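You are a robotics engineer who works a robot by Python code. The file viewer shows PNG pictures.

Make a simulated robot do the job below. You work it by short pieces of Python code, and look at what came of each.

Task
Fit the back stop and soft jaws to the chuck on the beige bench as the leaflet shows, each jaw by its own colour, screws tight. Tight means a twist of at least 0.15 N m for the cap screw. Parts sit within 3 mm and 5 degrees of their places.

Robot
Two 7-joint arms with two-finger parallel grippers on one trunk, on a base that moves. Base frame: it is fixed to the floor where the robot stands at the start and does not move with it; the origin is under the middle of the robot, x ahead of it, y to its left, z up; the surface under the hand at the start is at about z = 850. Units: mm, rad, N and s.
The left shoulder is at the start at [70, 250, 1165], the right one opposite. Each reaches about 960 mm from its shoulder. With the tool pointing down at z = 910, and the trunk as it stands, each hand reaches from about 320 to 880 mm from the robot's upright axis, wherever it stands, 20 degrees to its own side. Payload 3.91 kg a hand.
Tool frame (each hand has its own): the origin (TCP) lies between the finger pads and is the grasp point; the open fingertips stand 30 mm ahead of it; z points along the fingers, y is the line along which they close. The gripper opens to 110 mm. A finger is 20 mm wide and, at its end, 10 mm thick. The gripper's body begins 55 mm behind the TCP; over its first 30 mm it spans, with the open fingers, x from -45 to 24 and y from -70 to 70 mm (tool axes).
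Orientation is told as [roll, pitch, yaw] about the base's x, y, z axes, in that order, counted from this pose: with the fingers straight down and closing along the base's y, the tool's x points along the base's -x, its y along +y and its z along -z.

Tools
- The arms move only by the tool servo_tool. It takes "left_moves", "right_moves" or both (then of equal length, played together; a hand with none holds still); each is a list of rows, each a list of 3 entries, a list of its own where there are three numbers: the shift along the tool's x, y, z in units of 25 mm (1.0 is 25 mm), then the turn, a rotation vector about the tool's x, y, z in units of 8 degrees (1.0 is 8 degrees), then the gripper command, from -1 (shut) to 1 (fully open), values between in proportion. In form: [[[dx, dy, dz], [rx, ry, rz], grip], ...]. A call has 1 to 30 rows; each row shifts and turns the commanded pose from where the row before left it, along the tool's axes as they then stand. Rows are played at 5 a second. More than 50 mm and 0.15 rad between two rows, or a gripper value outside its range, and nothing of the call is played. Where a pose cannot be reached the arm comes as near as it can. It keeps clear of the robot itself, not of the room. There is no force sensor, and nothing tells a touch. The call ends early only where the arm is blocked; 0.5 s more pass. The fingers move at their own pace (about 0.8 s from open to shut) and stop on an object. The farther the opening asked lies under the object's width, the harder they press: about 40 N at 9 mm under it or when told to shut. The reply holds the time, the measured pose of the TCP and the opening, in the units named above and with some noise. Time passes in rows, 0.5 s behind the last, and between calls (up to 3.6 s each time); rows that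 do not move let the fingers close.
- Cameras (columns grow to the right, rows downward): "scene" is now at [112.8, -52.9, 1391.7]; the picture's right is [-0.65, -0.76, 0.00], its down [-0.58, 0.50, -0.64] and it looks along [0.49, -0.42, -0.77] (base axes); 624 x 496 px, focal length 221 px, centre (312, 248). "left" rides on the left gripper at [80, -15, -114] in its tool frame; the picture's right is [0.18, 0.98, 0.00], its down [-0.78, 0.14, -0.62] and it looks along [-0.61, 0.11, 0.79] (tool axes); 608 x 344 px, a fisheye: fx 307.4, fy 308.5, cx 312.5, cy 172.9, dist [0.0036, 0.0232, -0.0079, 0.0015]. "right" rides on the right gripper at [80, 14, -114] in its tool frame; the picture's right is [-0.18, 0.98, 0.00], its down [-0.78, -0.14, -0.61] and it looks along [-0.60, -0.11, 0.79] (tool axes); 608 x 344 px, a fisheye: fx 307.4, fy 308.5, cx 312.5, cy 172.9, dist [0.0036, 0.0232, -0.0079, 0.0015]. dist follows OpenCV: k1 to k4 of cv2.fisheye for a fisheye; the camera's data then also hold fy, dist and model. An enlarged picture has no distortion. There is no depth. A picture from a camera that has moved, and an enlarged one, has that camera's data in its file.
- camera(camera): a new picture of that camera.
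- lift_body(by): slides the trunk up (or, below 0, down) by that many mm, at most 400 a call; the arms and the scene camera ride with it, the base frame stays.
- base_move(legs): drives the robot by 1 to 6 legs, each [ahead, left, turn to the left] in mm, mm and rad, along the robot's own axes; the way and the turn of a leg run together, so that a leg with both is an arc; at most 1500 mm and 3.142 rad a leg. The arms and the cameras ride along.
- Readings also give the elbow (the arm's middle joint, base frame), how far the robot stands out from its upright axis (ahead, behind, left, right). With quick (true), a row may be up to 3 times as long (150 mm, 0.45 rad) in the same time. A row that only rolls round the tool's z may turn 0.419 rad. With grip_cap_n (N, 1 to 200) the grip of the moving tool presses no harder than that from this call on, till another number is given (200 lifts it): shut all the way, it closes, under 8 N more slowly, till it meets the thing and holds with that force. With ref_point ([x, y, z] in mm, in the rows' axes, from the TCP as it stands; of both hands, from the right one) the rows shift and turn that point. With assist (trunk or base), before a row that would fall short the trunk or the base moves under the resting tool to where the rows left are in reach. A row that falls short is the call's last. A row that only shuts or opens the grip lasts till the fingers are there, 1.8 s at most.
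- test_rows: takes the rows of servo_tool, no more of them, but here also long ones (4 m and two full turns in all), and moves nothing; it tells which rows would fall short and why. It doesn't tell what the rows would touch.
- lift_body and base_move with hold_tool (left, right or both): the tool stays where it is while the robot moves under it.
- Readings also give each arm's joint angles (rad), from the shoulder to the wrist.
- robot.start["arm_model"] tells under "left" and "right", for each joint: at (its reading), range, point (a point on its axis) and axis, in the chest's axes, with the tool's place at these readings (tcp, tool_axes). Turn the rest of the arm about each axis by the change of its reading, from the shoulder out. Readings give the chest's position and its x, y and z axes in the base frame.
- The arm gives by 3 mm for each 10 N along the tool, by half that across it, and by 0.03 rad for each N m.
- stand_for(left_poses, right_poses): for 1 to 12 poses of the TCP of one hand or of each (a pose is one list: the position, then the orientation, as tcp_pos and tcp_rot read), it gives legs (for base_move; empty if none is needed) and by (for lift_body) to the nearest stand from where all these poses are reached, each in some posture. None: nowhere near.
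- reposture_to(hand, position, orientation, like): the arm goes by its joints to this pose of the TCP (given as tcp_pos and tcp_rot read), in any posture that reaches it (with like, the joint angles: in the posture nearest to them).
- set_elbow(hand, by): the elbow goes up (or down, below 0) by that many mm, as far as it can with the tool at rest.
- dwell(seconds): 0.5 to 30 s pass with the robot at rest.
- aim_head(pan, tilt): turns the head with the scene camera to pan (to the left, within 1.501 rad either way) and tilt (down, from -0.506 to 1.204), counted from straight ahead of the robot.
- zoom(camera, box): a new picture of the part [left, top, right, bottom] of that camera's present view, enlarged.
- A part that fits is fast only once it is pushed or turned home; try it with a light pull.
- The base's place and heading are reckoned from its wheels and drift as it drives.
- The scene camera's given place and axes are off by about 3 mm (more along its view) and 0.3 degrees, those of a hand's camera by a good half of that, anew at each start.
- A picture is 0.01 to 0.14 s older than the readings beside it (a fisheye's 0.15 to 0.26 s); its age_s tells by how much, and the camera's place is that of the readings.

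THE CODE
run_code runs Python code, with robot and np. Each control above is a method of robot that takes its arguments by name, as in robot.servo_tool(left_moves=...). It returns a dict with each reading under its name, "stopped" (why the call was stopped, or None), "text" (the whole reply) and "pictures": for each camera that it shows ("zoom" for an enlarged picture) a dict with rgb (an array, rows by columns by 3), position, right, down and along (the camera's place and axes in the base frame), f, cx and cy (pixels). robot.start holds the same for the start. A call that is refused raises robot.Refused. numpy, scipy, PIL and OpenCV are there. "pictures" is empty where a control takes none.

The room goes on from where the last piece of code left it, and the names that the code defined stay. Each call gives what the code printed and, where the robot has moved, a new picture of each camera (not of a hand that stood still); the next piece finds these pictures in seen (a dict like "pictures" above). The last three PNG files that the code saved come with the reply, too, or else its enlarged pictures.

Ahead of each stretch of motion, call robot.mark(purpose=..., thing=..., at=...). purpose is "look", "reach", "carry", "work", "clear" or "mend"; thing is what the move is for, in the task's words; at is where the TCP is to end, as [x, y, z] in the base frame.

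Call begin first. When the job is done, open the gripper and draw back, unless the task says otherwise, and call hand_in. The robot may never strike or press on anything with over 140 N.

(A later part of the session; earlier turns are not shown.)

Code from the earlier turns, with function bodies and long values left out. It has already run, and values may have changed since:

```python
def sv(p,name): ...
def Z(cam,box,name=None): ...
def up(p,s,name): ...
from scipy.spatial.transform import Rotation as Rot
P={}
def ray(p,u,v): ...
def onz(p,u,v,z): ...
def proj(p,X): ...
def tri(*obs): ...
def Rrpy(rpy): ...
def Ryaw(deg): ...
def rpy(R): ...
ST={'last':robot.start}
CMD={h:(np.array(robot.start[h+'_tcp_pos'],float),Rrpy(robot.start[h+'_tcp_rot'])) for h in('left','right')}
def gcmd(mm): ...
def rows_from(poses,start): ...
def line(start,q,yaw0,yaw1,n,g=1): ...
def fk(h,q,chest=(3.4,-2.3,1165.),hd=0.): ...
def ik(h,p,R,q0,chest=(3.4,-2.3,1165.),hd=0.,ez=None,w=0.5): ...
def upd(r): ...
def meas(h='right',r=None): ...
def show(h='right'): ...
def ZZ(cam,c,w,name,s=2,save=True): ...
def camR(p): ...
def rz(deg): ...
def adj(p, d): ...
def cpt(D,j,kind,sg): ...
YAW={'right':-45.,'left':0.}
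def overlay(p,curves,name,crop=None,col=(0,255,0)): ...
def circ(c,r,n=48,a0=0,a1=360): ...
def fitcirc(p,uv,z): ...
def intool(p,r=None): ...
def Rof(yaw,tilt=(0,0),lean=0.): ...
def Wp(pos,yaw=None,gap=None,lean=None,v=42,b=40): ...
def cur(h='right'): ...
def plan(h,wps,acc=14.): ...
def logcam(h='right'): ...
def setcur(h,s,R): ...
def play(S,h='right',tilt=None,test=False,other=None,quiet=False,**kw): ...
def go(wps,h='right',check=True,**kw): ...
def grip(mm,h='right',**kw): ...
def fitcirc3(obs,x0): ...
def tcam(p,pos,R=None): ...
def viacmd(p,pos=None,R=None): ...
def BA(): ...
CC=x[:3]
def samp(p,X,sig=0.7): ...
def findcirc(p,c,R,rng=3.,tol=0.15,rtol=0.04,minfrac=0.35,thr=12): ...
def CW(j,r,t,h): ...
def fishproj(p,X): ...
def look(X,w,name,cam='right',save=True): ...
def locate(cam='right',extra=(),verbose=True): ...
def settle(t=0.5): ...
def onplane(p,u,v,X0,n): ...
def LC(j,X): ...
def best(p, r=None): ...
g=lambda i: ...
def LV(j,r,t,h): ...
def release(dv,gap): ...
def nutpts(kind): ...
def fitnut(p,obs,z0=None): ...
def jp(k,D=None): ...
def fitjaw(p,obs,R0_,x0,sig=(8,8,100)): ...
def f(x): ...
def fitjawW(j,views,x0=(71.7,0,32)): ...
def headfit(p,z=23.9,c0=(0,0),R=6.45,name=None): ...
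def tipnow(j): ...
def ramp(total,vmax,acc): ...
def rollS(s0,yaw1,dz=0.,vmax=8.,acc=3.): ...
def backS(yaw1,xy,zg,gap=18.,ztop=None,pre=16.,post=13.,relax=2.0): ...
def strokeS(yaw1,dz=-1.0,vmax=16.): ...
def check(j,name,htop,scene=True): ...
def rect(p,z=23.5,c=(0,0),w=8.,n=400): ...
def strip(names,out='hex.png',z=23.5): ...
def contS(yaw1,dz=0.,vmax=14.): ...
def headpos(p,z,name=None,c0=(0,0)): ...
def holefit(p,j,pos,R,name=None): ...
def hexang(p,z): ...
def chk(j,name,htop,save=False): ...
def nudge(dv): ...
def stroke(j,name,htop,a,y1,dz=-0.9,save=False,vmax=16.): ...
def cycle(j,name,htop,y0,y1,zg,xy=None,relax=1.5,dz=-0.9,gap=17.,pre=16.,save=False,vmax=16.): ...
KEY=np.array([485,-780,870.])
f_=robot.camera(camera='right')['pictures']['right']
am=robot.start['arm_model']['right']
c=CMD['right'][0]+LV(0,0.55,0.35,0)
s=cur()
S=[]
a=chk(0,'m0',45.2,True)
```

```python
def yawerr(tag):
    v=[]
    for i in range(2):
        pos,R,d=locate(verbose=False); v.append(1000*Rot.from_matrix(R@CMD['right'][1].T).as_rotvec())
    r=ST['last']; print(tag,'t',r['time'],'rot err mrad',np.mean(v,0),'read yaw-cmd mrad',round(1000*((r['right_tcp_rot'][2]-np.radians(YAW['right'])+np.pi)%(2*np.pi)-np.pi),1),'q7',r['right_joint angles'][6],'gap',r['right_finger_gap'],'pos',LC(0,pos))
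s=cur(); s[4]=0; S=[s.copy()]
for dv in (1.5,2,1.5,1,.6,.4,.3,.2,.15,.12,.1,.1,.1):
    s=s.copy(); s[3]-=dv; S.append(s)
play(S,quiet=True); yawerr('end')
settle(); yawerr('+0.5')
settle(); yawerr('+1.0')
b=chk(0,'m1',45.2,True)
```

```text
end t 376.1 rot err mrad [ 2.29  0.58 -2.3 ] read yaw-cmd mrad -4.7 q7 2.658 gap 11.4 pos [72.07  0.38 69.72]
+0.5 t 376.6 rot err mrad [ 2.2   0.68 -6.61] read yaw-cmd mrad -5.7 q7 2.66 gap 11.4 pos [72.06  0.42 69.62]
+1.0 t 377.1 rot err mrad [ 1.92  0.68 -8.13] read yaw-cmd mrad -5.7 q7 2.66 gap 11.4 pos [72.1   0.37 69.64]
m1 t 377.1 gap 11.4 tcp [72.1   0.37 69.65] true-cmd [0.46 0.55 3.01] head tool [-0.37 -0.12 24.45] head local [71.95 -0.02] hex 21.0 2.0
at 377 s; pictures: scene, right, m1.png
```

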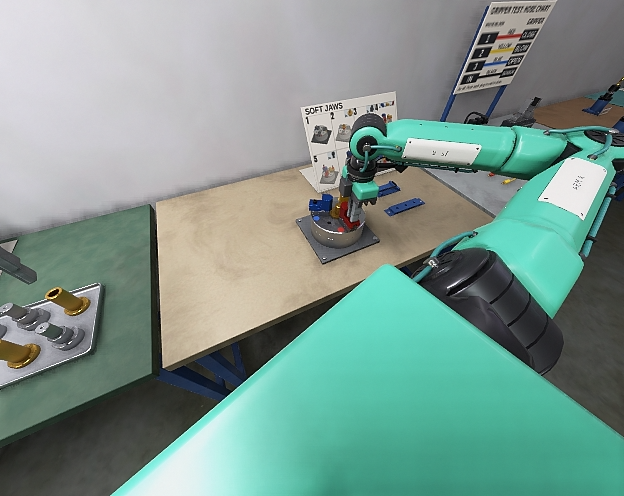

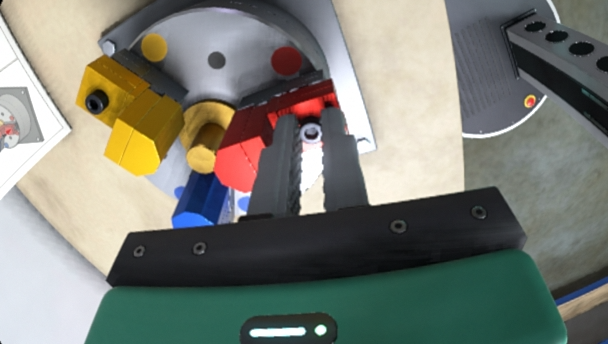

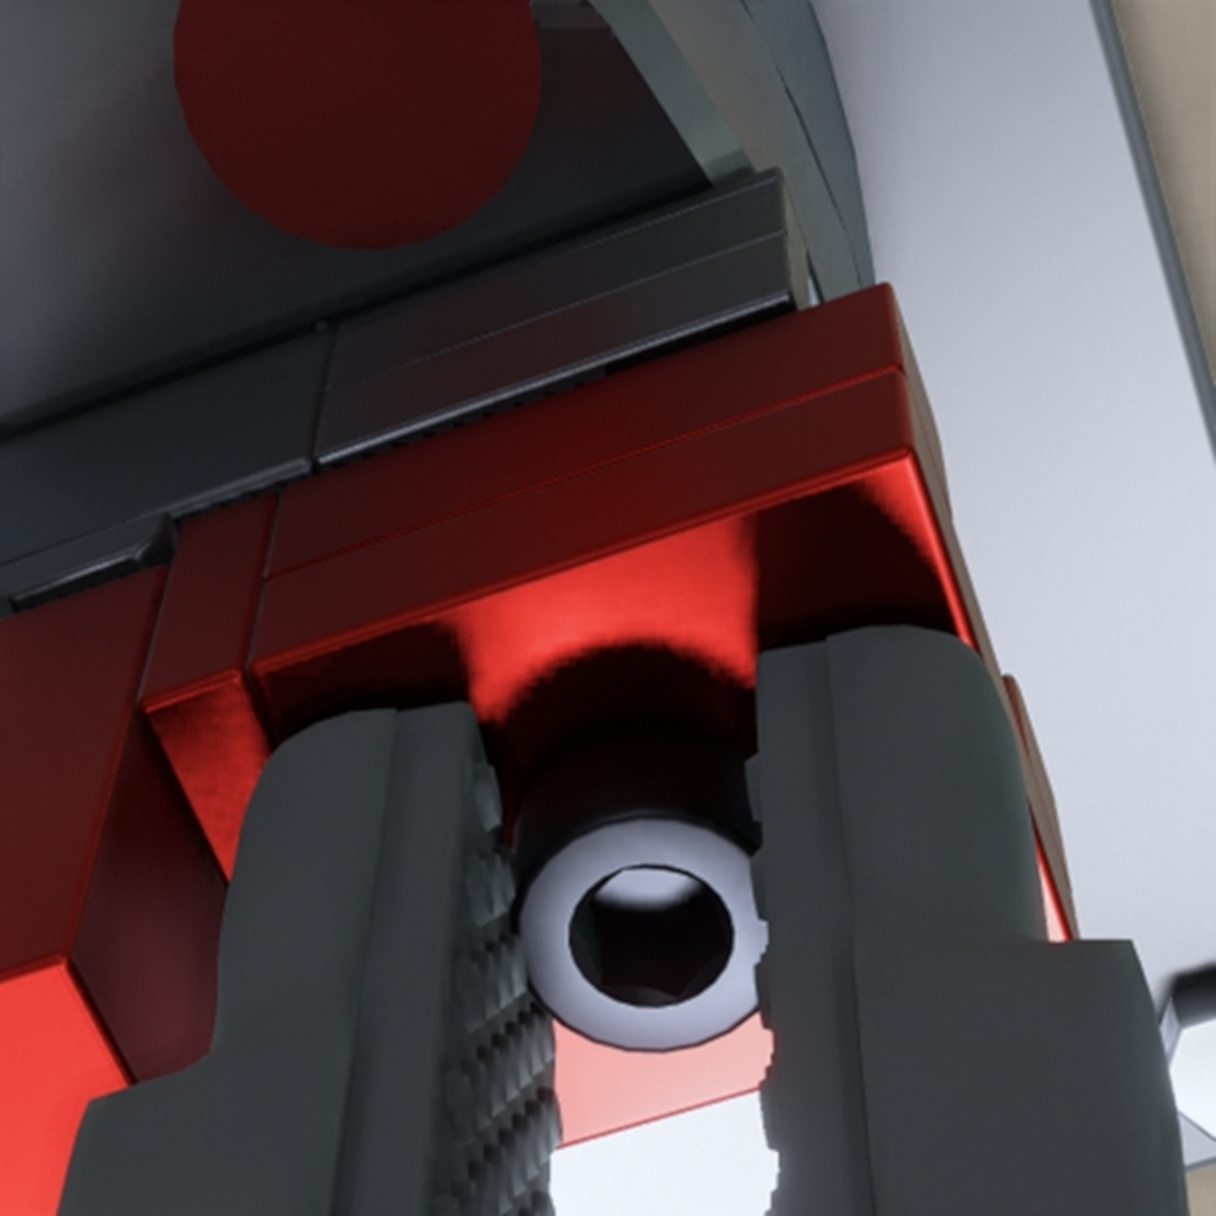

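```python
c=CMD['right'][0].copy(); E=np.array([365.,-530,1135])
robot.mark(purpose='clear',thing='cap screw',at=[float(x) for x in E])
s=cur(); s[4]=15; s[2]+=0.5; S=[s.copy(),s.copy()]
S2=None
play(S,quiet=True)
go([Wp([c[0],c[1],1030],gap=15,v=14,b=4),Wp([c[0]-3,c[1]-10,1075],gap=50,b=30),Wp(E,gap=110)])
settle()
pos,R,d=locate()
look(CC+[0,0,30],200,'z0',cam='right')
look(CC+[0,0,25],80,'z1',cam='scene')
```

```text
8 rows every row is in reach
stopped None t 380.1 pos [365.8, -531.0, 1137.8] rot [ 0.29 -0.11 65.6 ] gap 109.6 q [0.728, 1.848, -0.419, 2.042, -1.227, 1.759, 2.349] elbow [17.1, -638.9, 1253.6] cmd [ 365. -530. 1135.] [ 0.    0.   65.93]
cam in read [  79.92   14.83 -112.59] in cmd [  80.65   13.59 -115.3 ] rot [-484.41 -580.98 1679.12]
dots [(0, np.float64(1.0)), (3, np.float64(0.91)), (6, np.float64(1.0)), (7, np.float64(0.88)), (8, np.float64(0.99))] res 0.8 d [-0.6   2.33 -1.46 -0.12  1.16 -1.44]
true tcp [ 364.86 -529.53 1138.23] minus cmd [-0.14  0.47  3.23] minus read [-0.94  1.37  0.53] rot err mrad [ 5.75  4.23 -8.78]
at 381 s; pictures: scene, right, z0.png, z1.png
```

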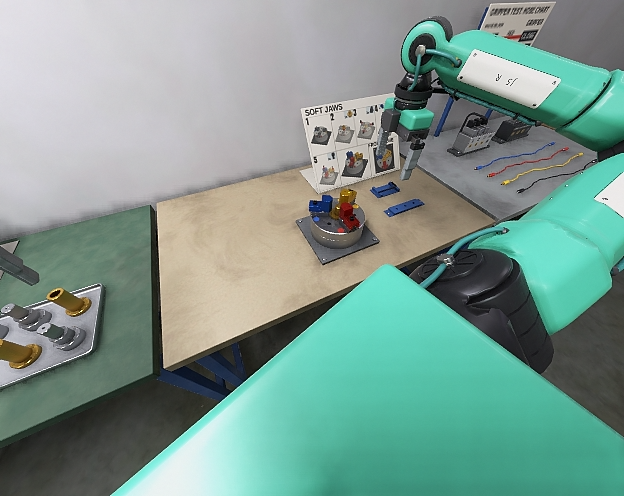

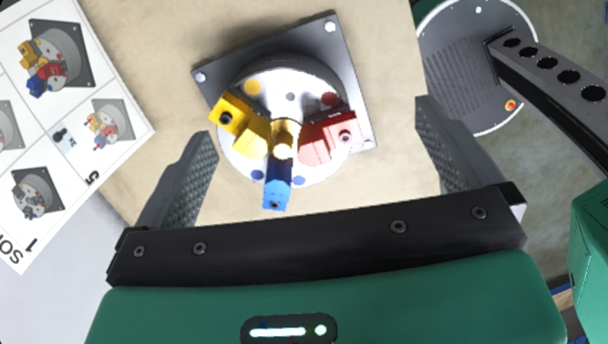

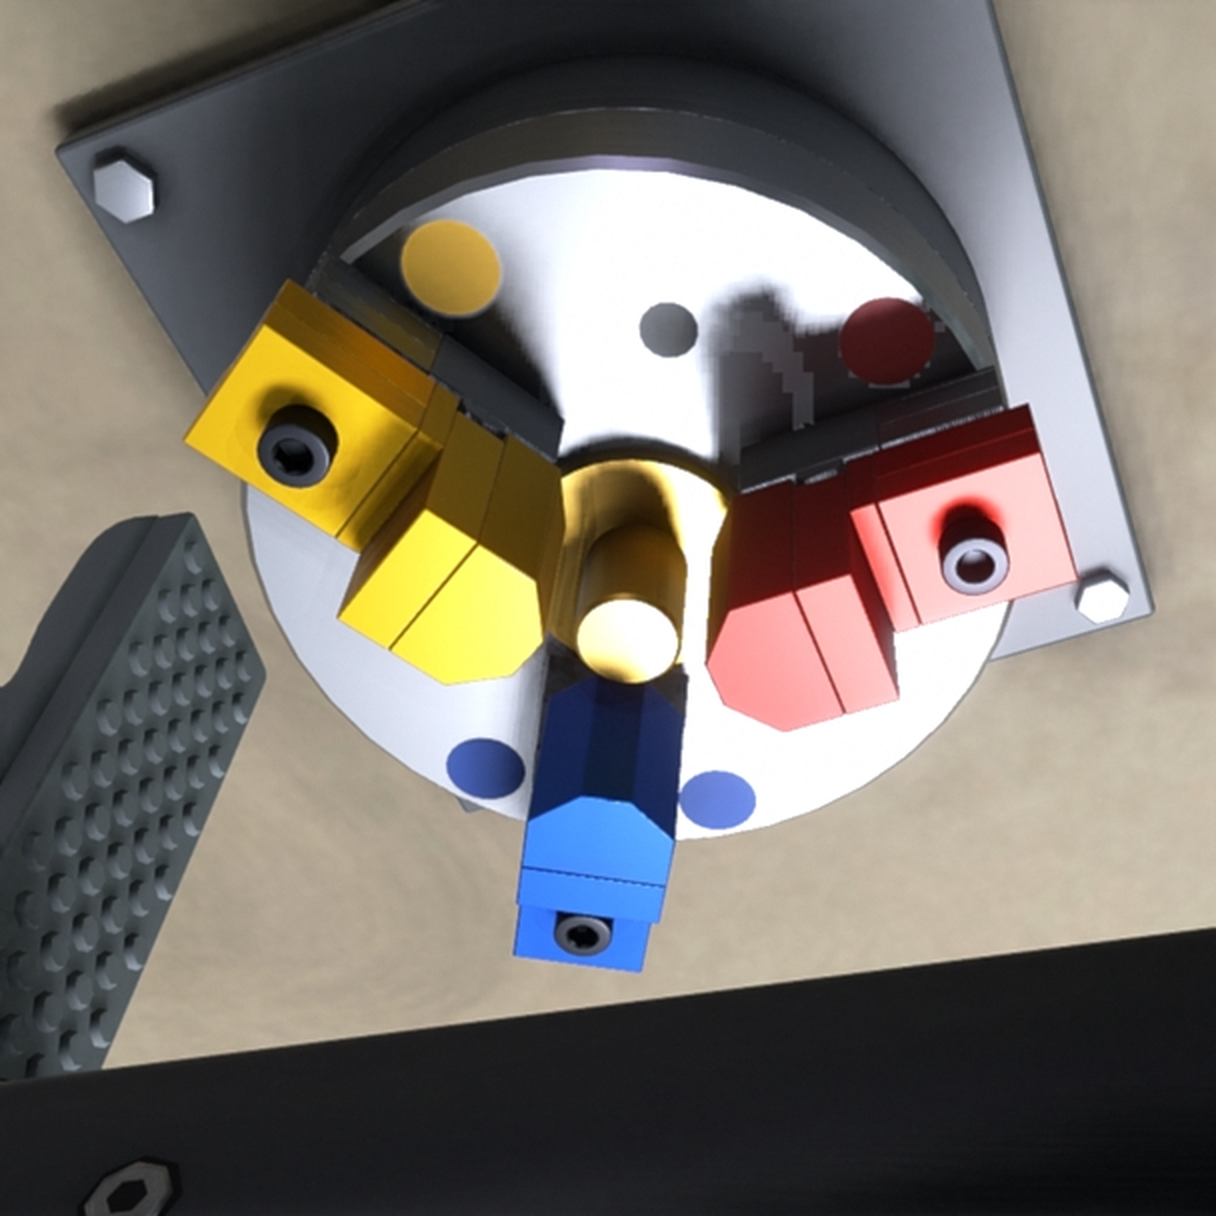

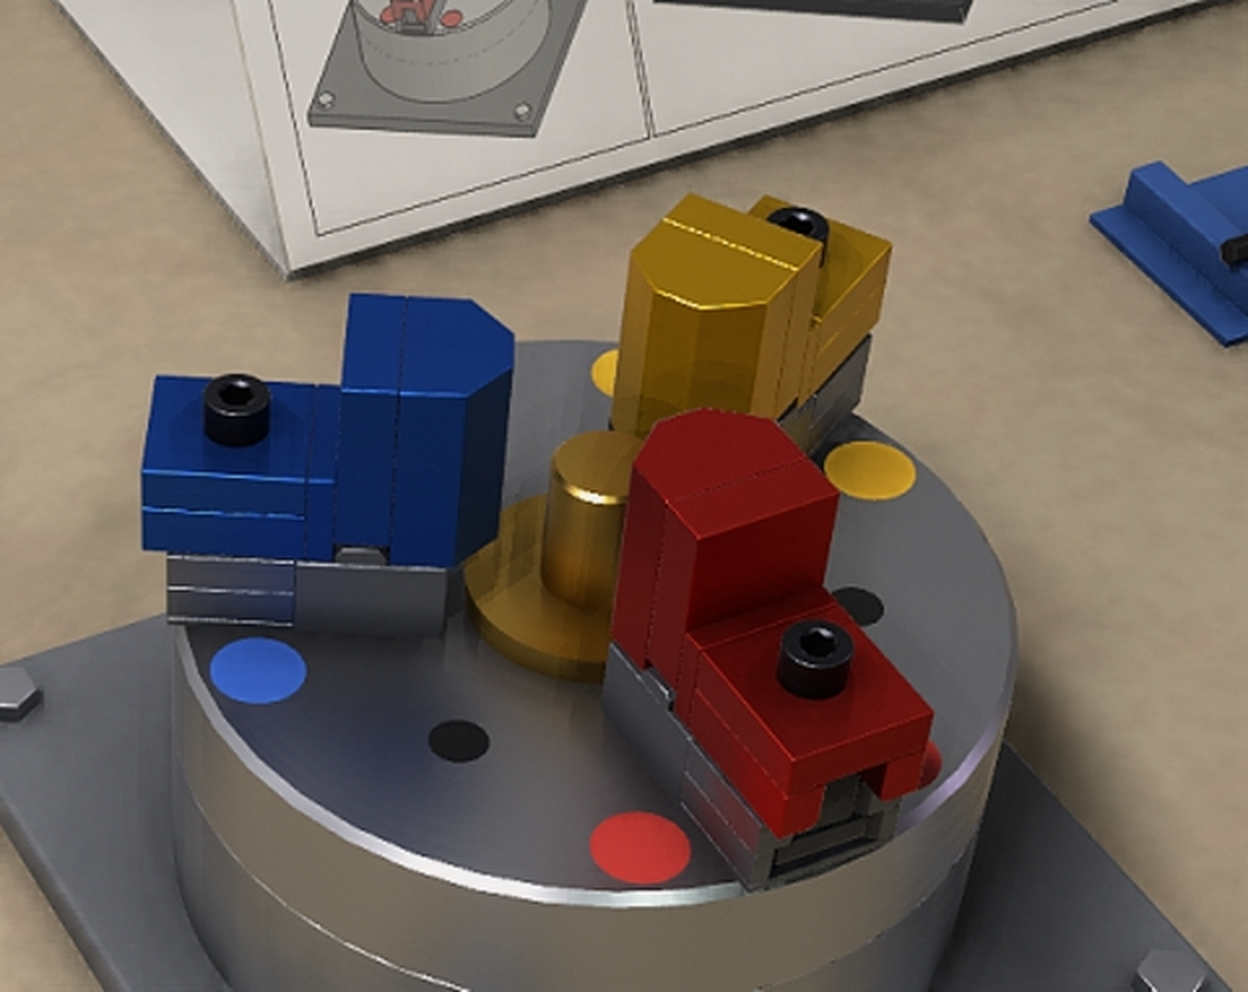

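```python
ds=locate('scene')
qh=adj(P['z0'],d); qs=adj(P['z1'],ds)
for j,uh,us in ((0,(975,564),(816,643)),(1,(293,454),(798,226)),(2,(583,935),(238,395))):
    X,res=tri((qh,*uh),(qs,*us)); print('screw',j,LC(j,X),res)
X,res=tri((qh,627,641),(qs,598,466)); print('stop pin top',X-CC,res)
for j,pts in ((0,[(1040,452),(1077,582),(899,698),(852,571)]),(1,[(262,328),(184,441),(338,619),(424,507)]),(2,[(513,955),(641,972),(516,903),(661,921)])):
    print('jaw',j,[np.round(LC(j,onz(qh,u,v,CC[2]+h))[:2],1).tolist() for (u,v),h in zip(pts,(37.4,37.4,59.3,59.3))])
ZZ('scene',(352,143),112,'z2')
look(np.array([485,-780,870.]),70,'z3',cam='scene')
```

```text
dots [(0, np.float64(0.53)), (2, np.float64(0.92)), (4, np.float64(0.93)), (6, np.float64(0.88)), (7, np.float64(0.9))] res 0.4 d [-2.51  1.44  3.11 -1.04  2.21 -3.2 ]
screw 0 [71.75 -0.09 44.77] [0.38, 0.38]
screw 1 [73.26 -0.44 44.71] [0.12, 0.12]
screw 2 [72.29  0.05 44.96] [0.05, 0.05]
stop pin top [ 1.18  1.45 31.91] [0.48, 0.48]
jaw 0 [[89.3, 14.6], [88.9, -15.1], [51.8, -14.2], [52.3, 15.3]]
jaw 1 [[89.1, -14.2], [89.1, 14.4], [51.6, 14.5], [52.2, -15.1]]
jaw 2 [[89.0, -15.1], [89.4, 14.6], [51.5, -14.7], [51.4, 15.5]]
at 381 s; pictures: z2.png, z3.png
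```

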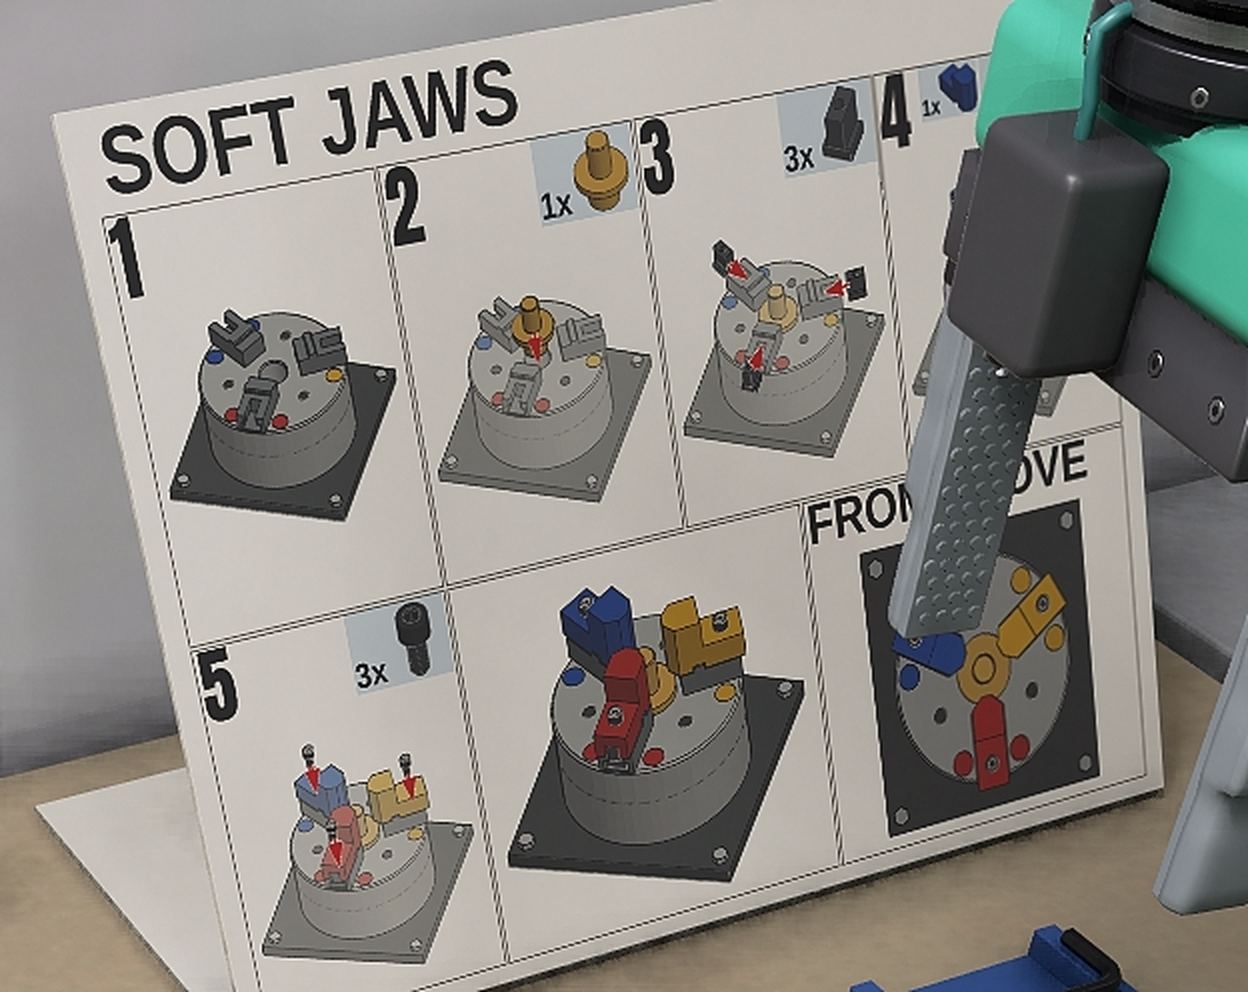

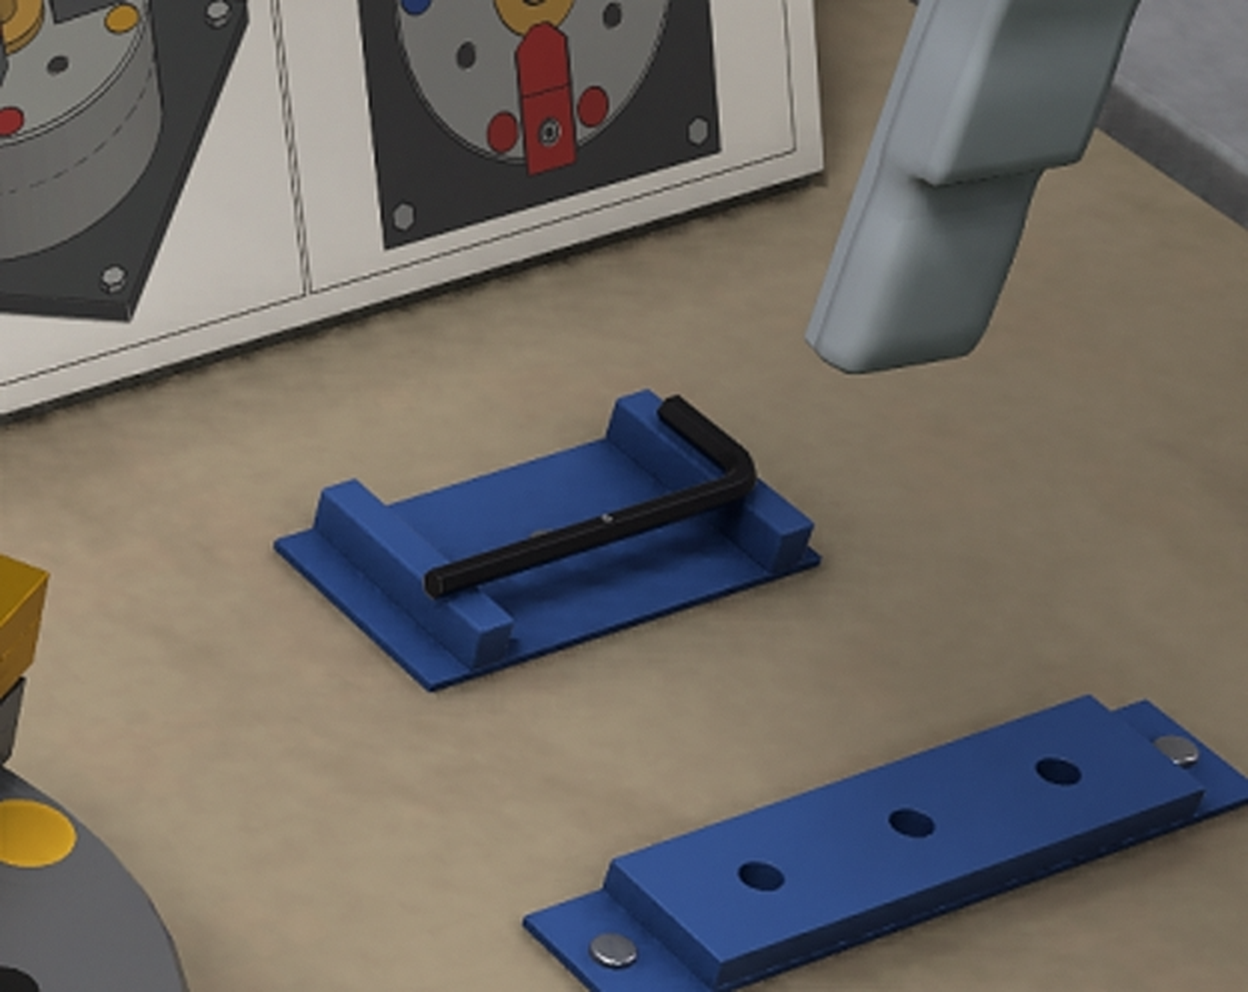

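```python
p=look(CC+[0,0,15],64,'z4',cam='right',save=False); q=adj(p,d)
ps=look(CC+[0,0,18],30,'z5',cam='scene',save=False); q2=adj(ps,ds)
for h in (32,33,34):
    o=findcirc(q,CC+[0,0,h],10.0,rng=2.5,rtol=0.15,minfrac=0.3,thr=8); print(h,None if o is None else (o[0]-CC,o[1],o[2]))
cur_=[circ(CC+[0,0,33],10),circ(CC+[0,0,0],24),circ(CC+[0,0,6],24)]
overlay(q,cur_,'z4o.png'); overlay(q2,cur_,'z5o.png')
```

```text
32 (array([ 0.67,  1.46, 32.  ]), np.float64(10.065827358528786), np.float64(0.9666666666666667))
33 (array([ 0.19,  0.97, 33.  ]), np.float64(10.030469731439483), np.float64(0.9666666666666667))
34 (array([-0.29,  0.47, 34.  ]), np.float64(9.994092238349936), np.float64(0.9666666666666667))
at 381 s; pictures: z4o.png, z5o.png
```

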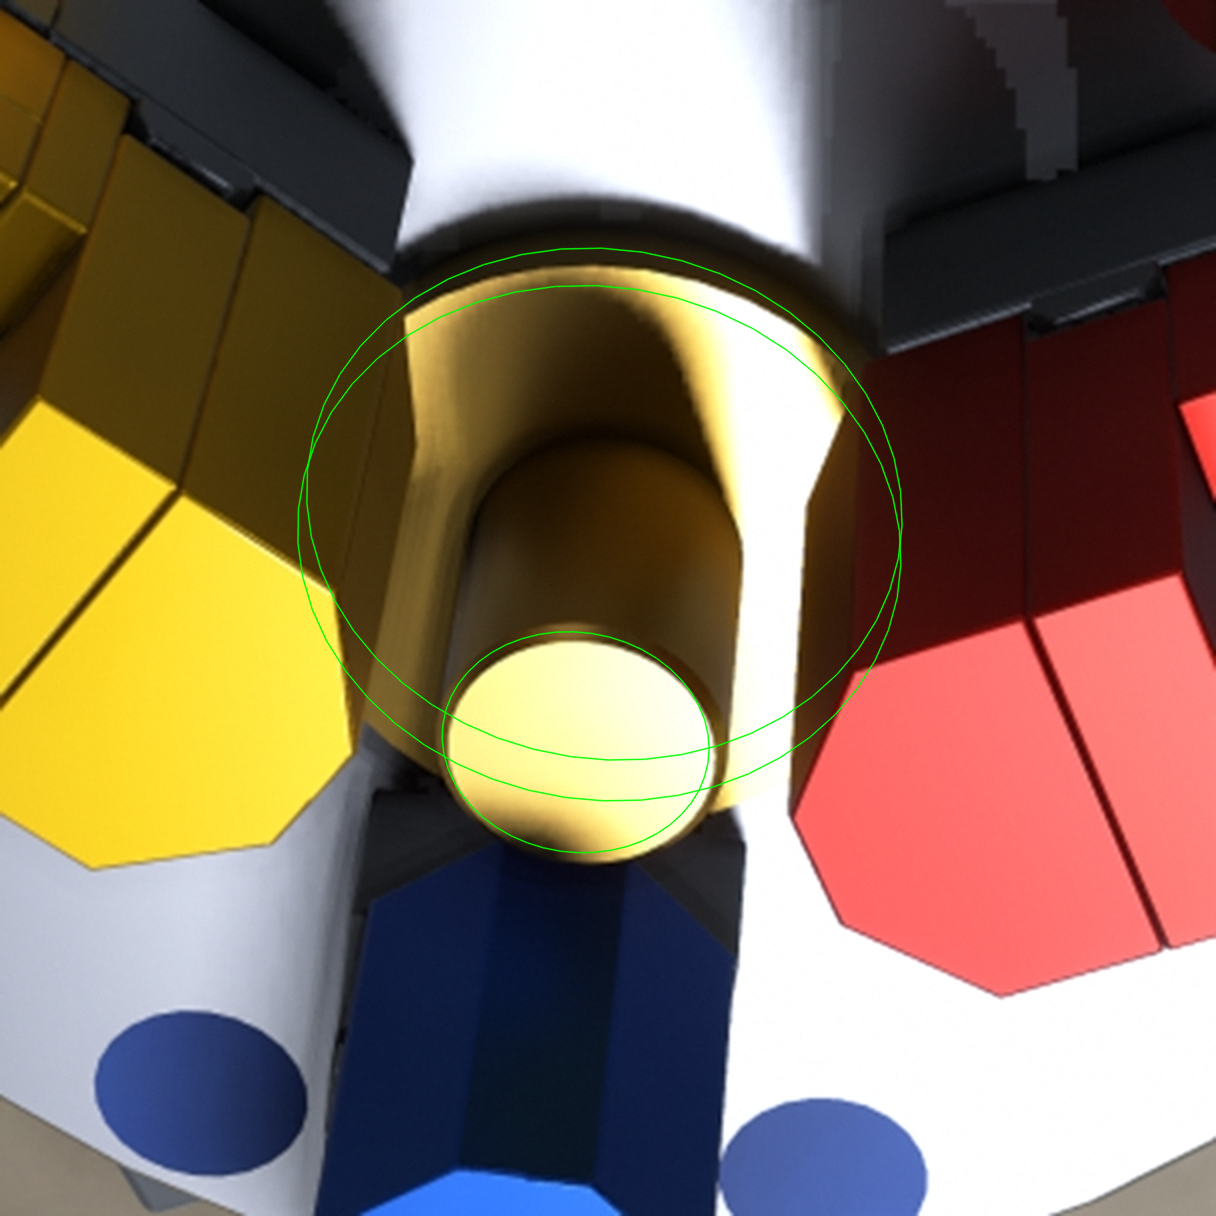

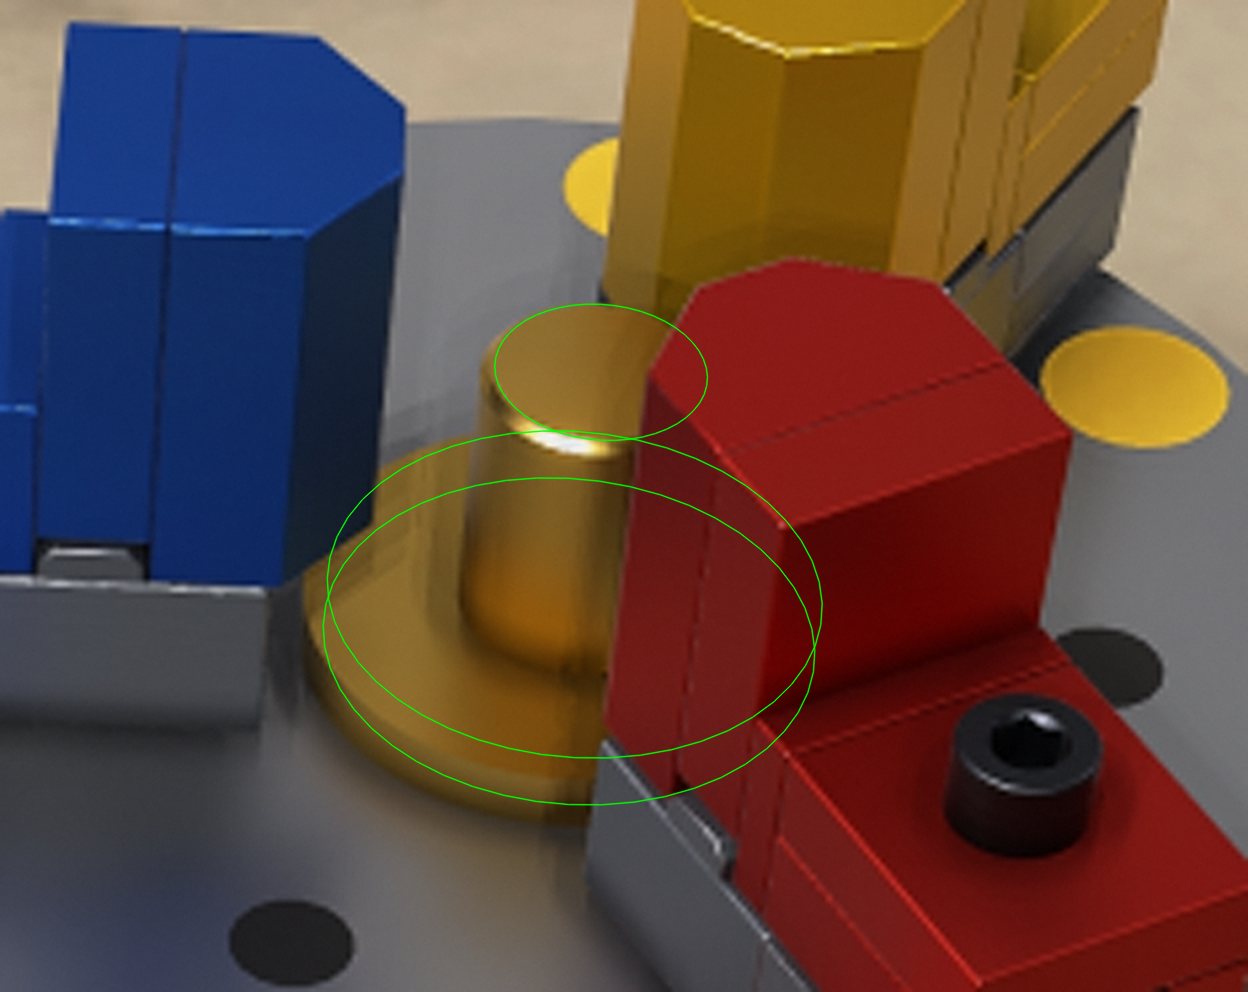

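Request:
hand_in()

```text
Handed in.
```

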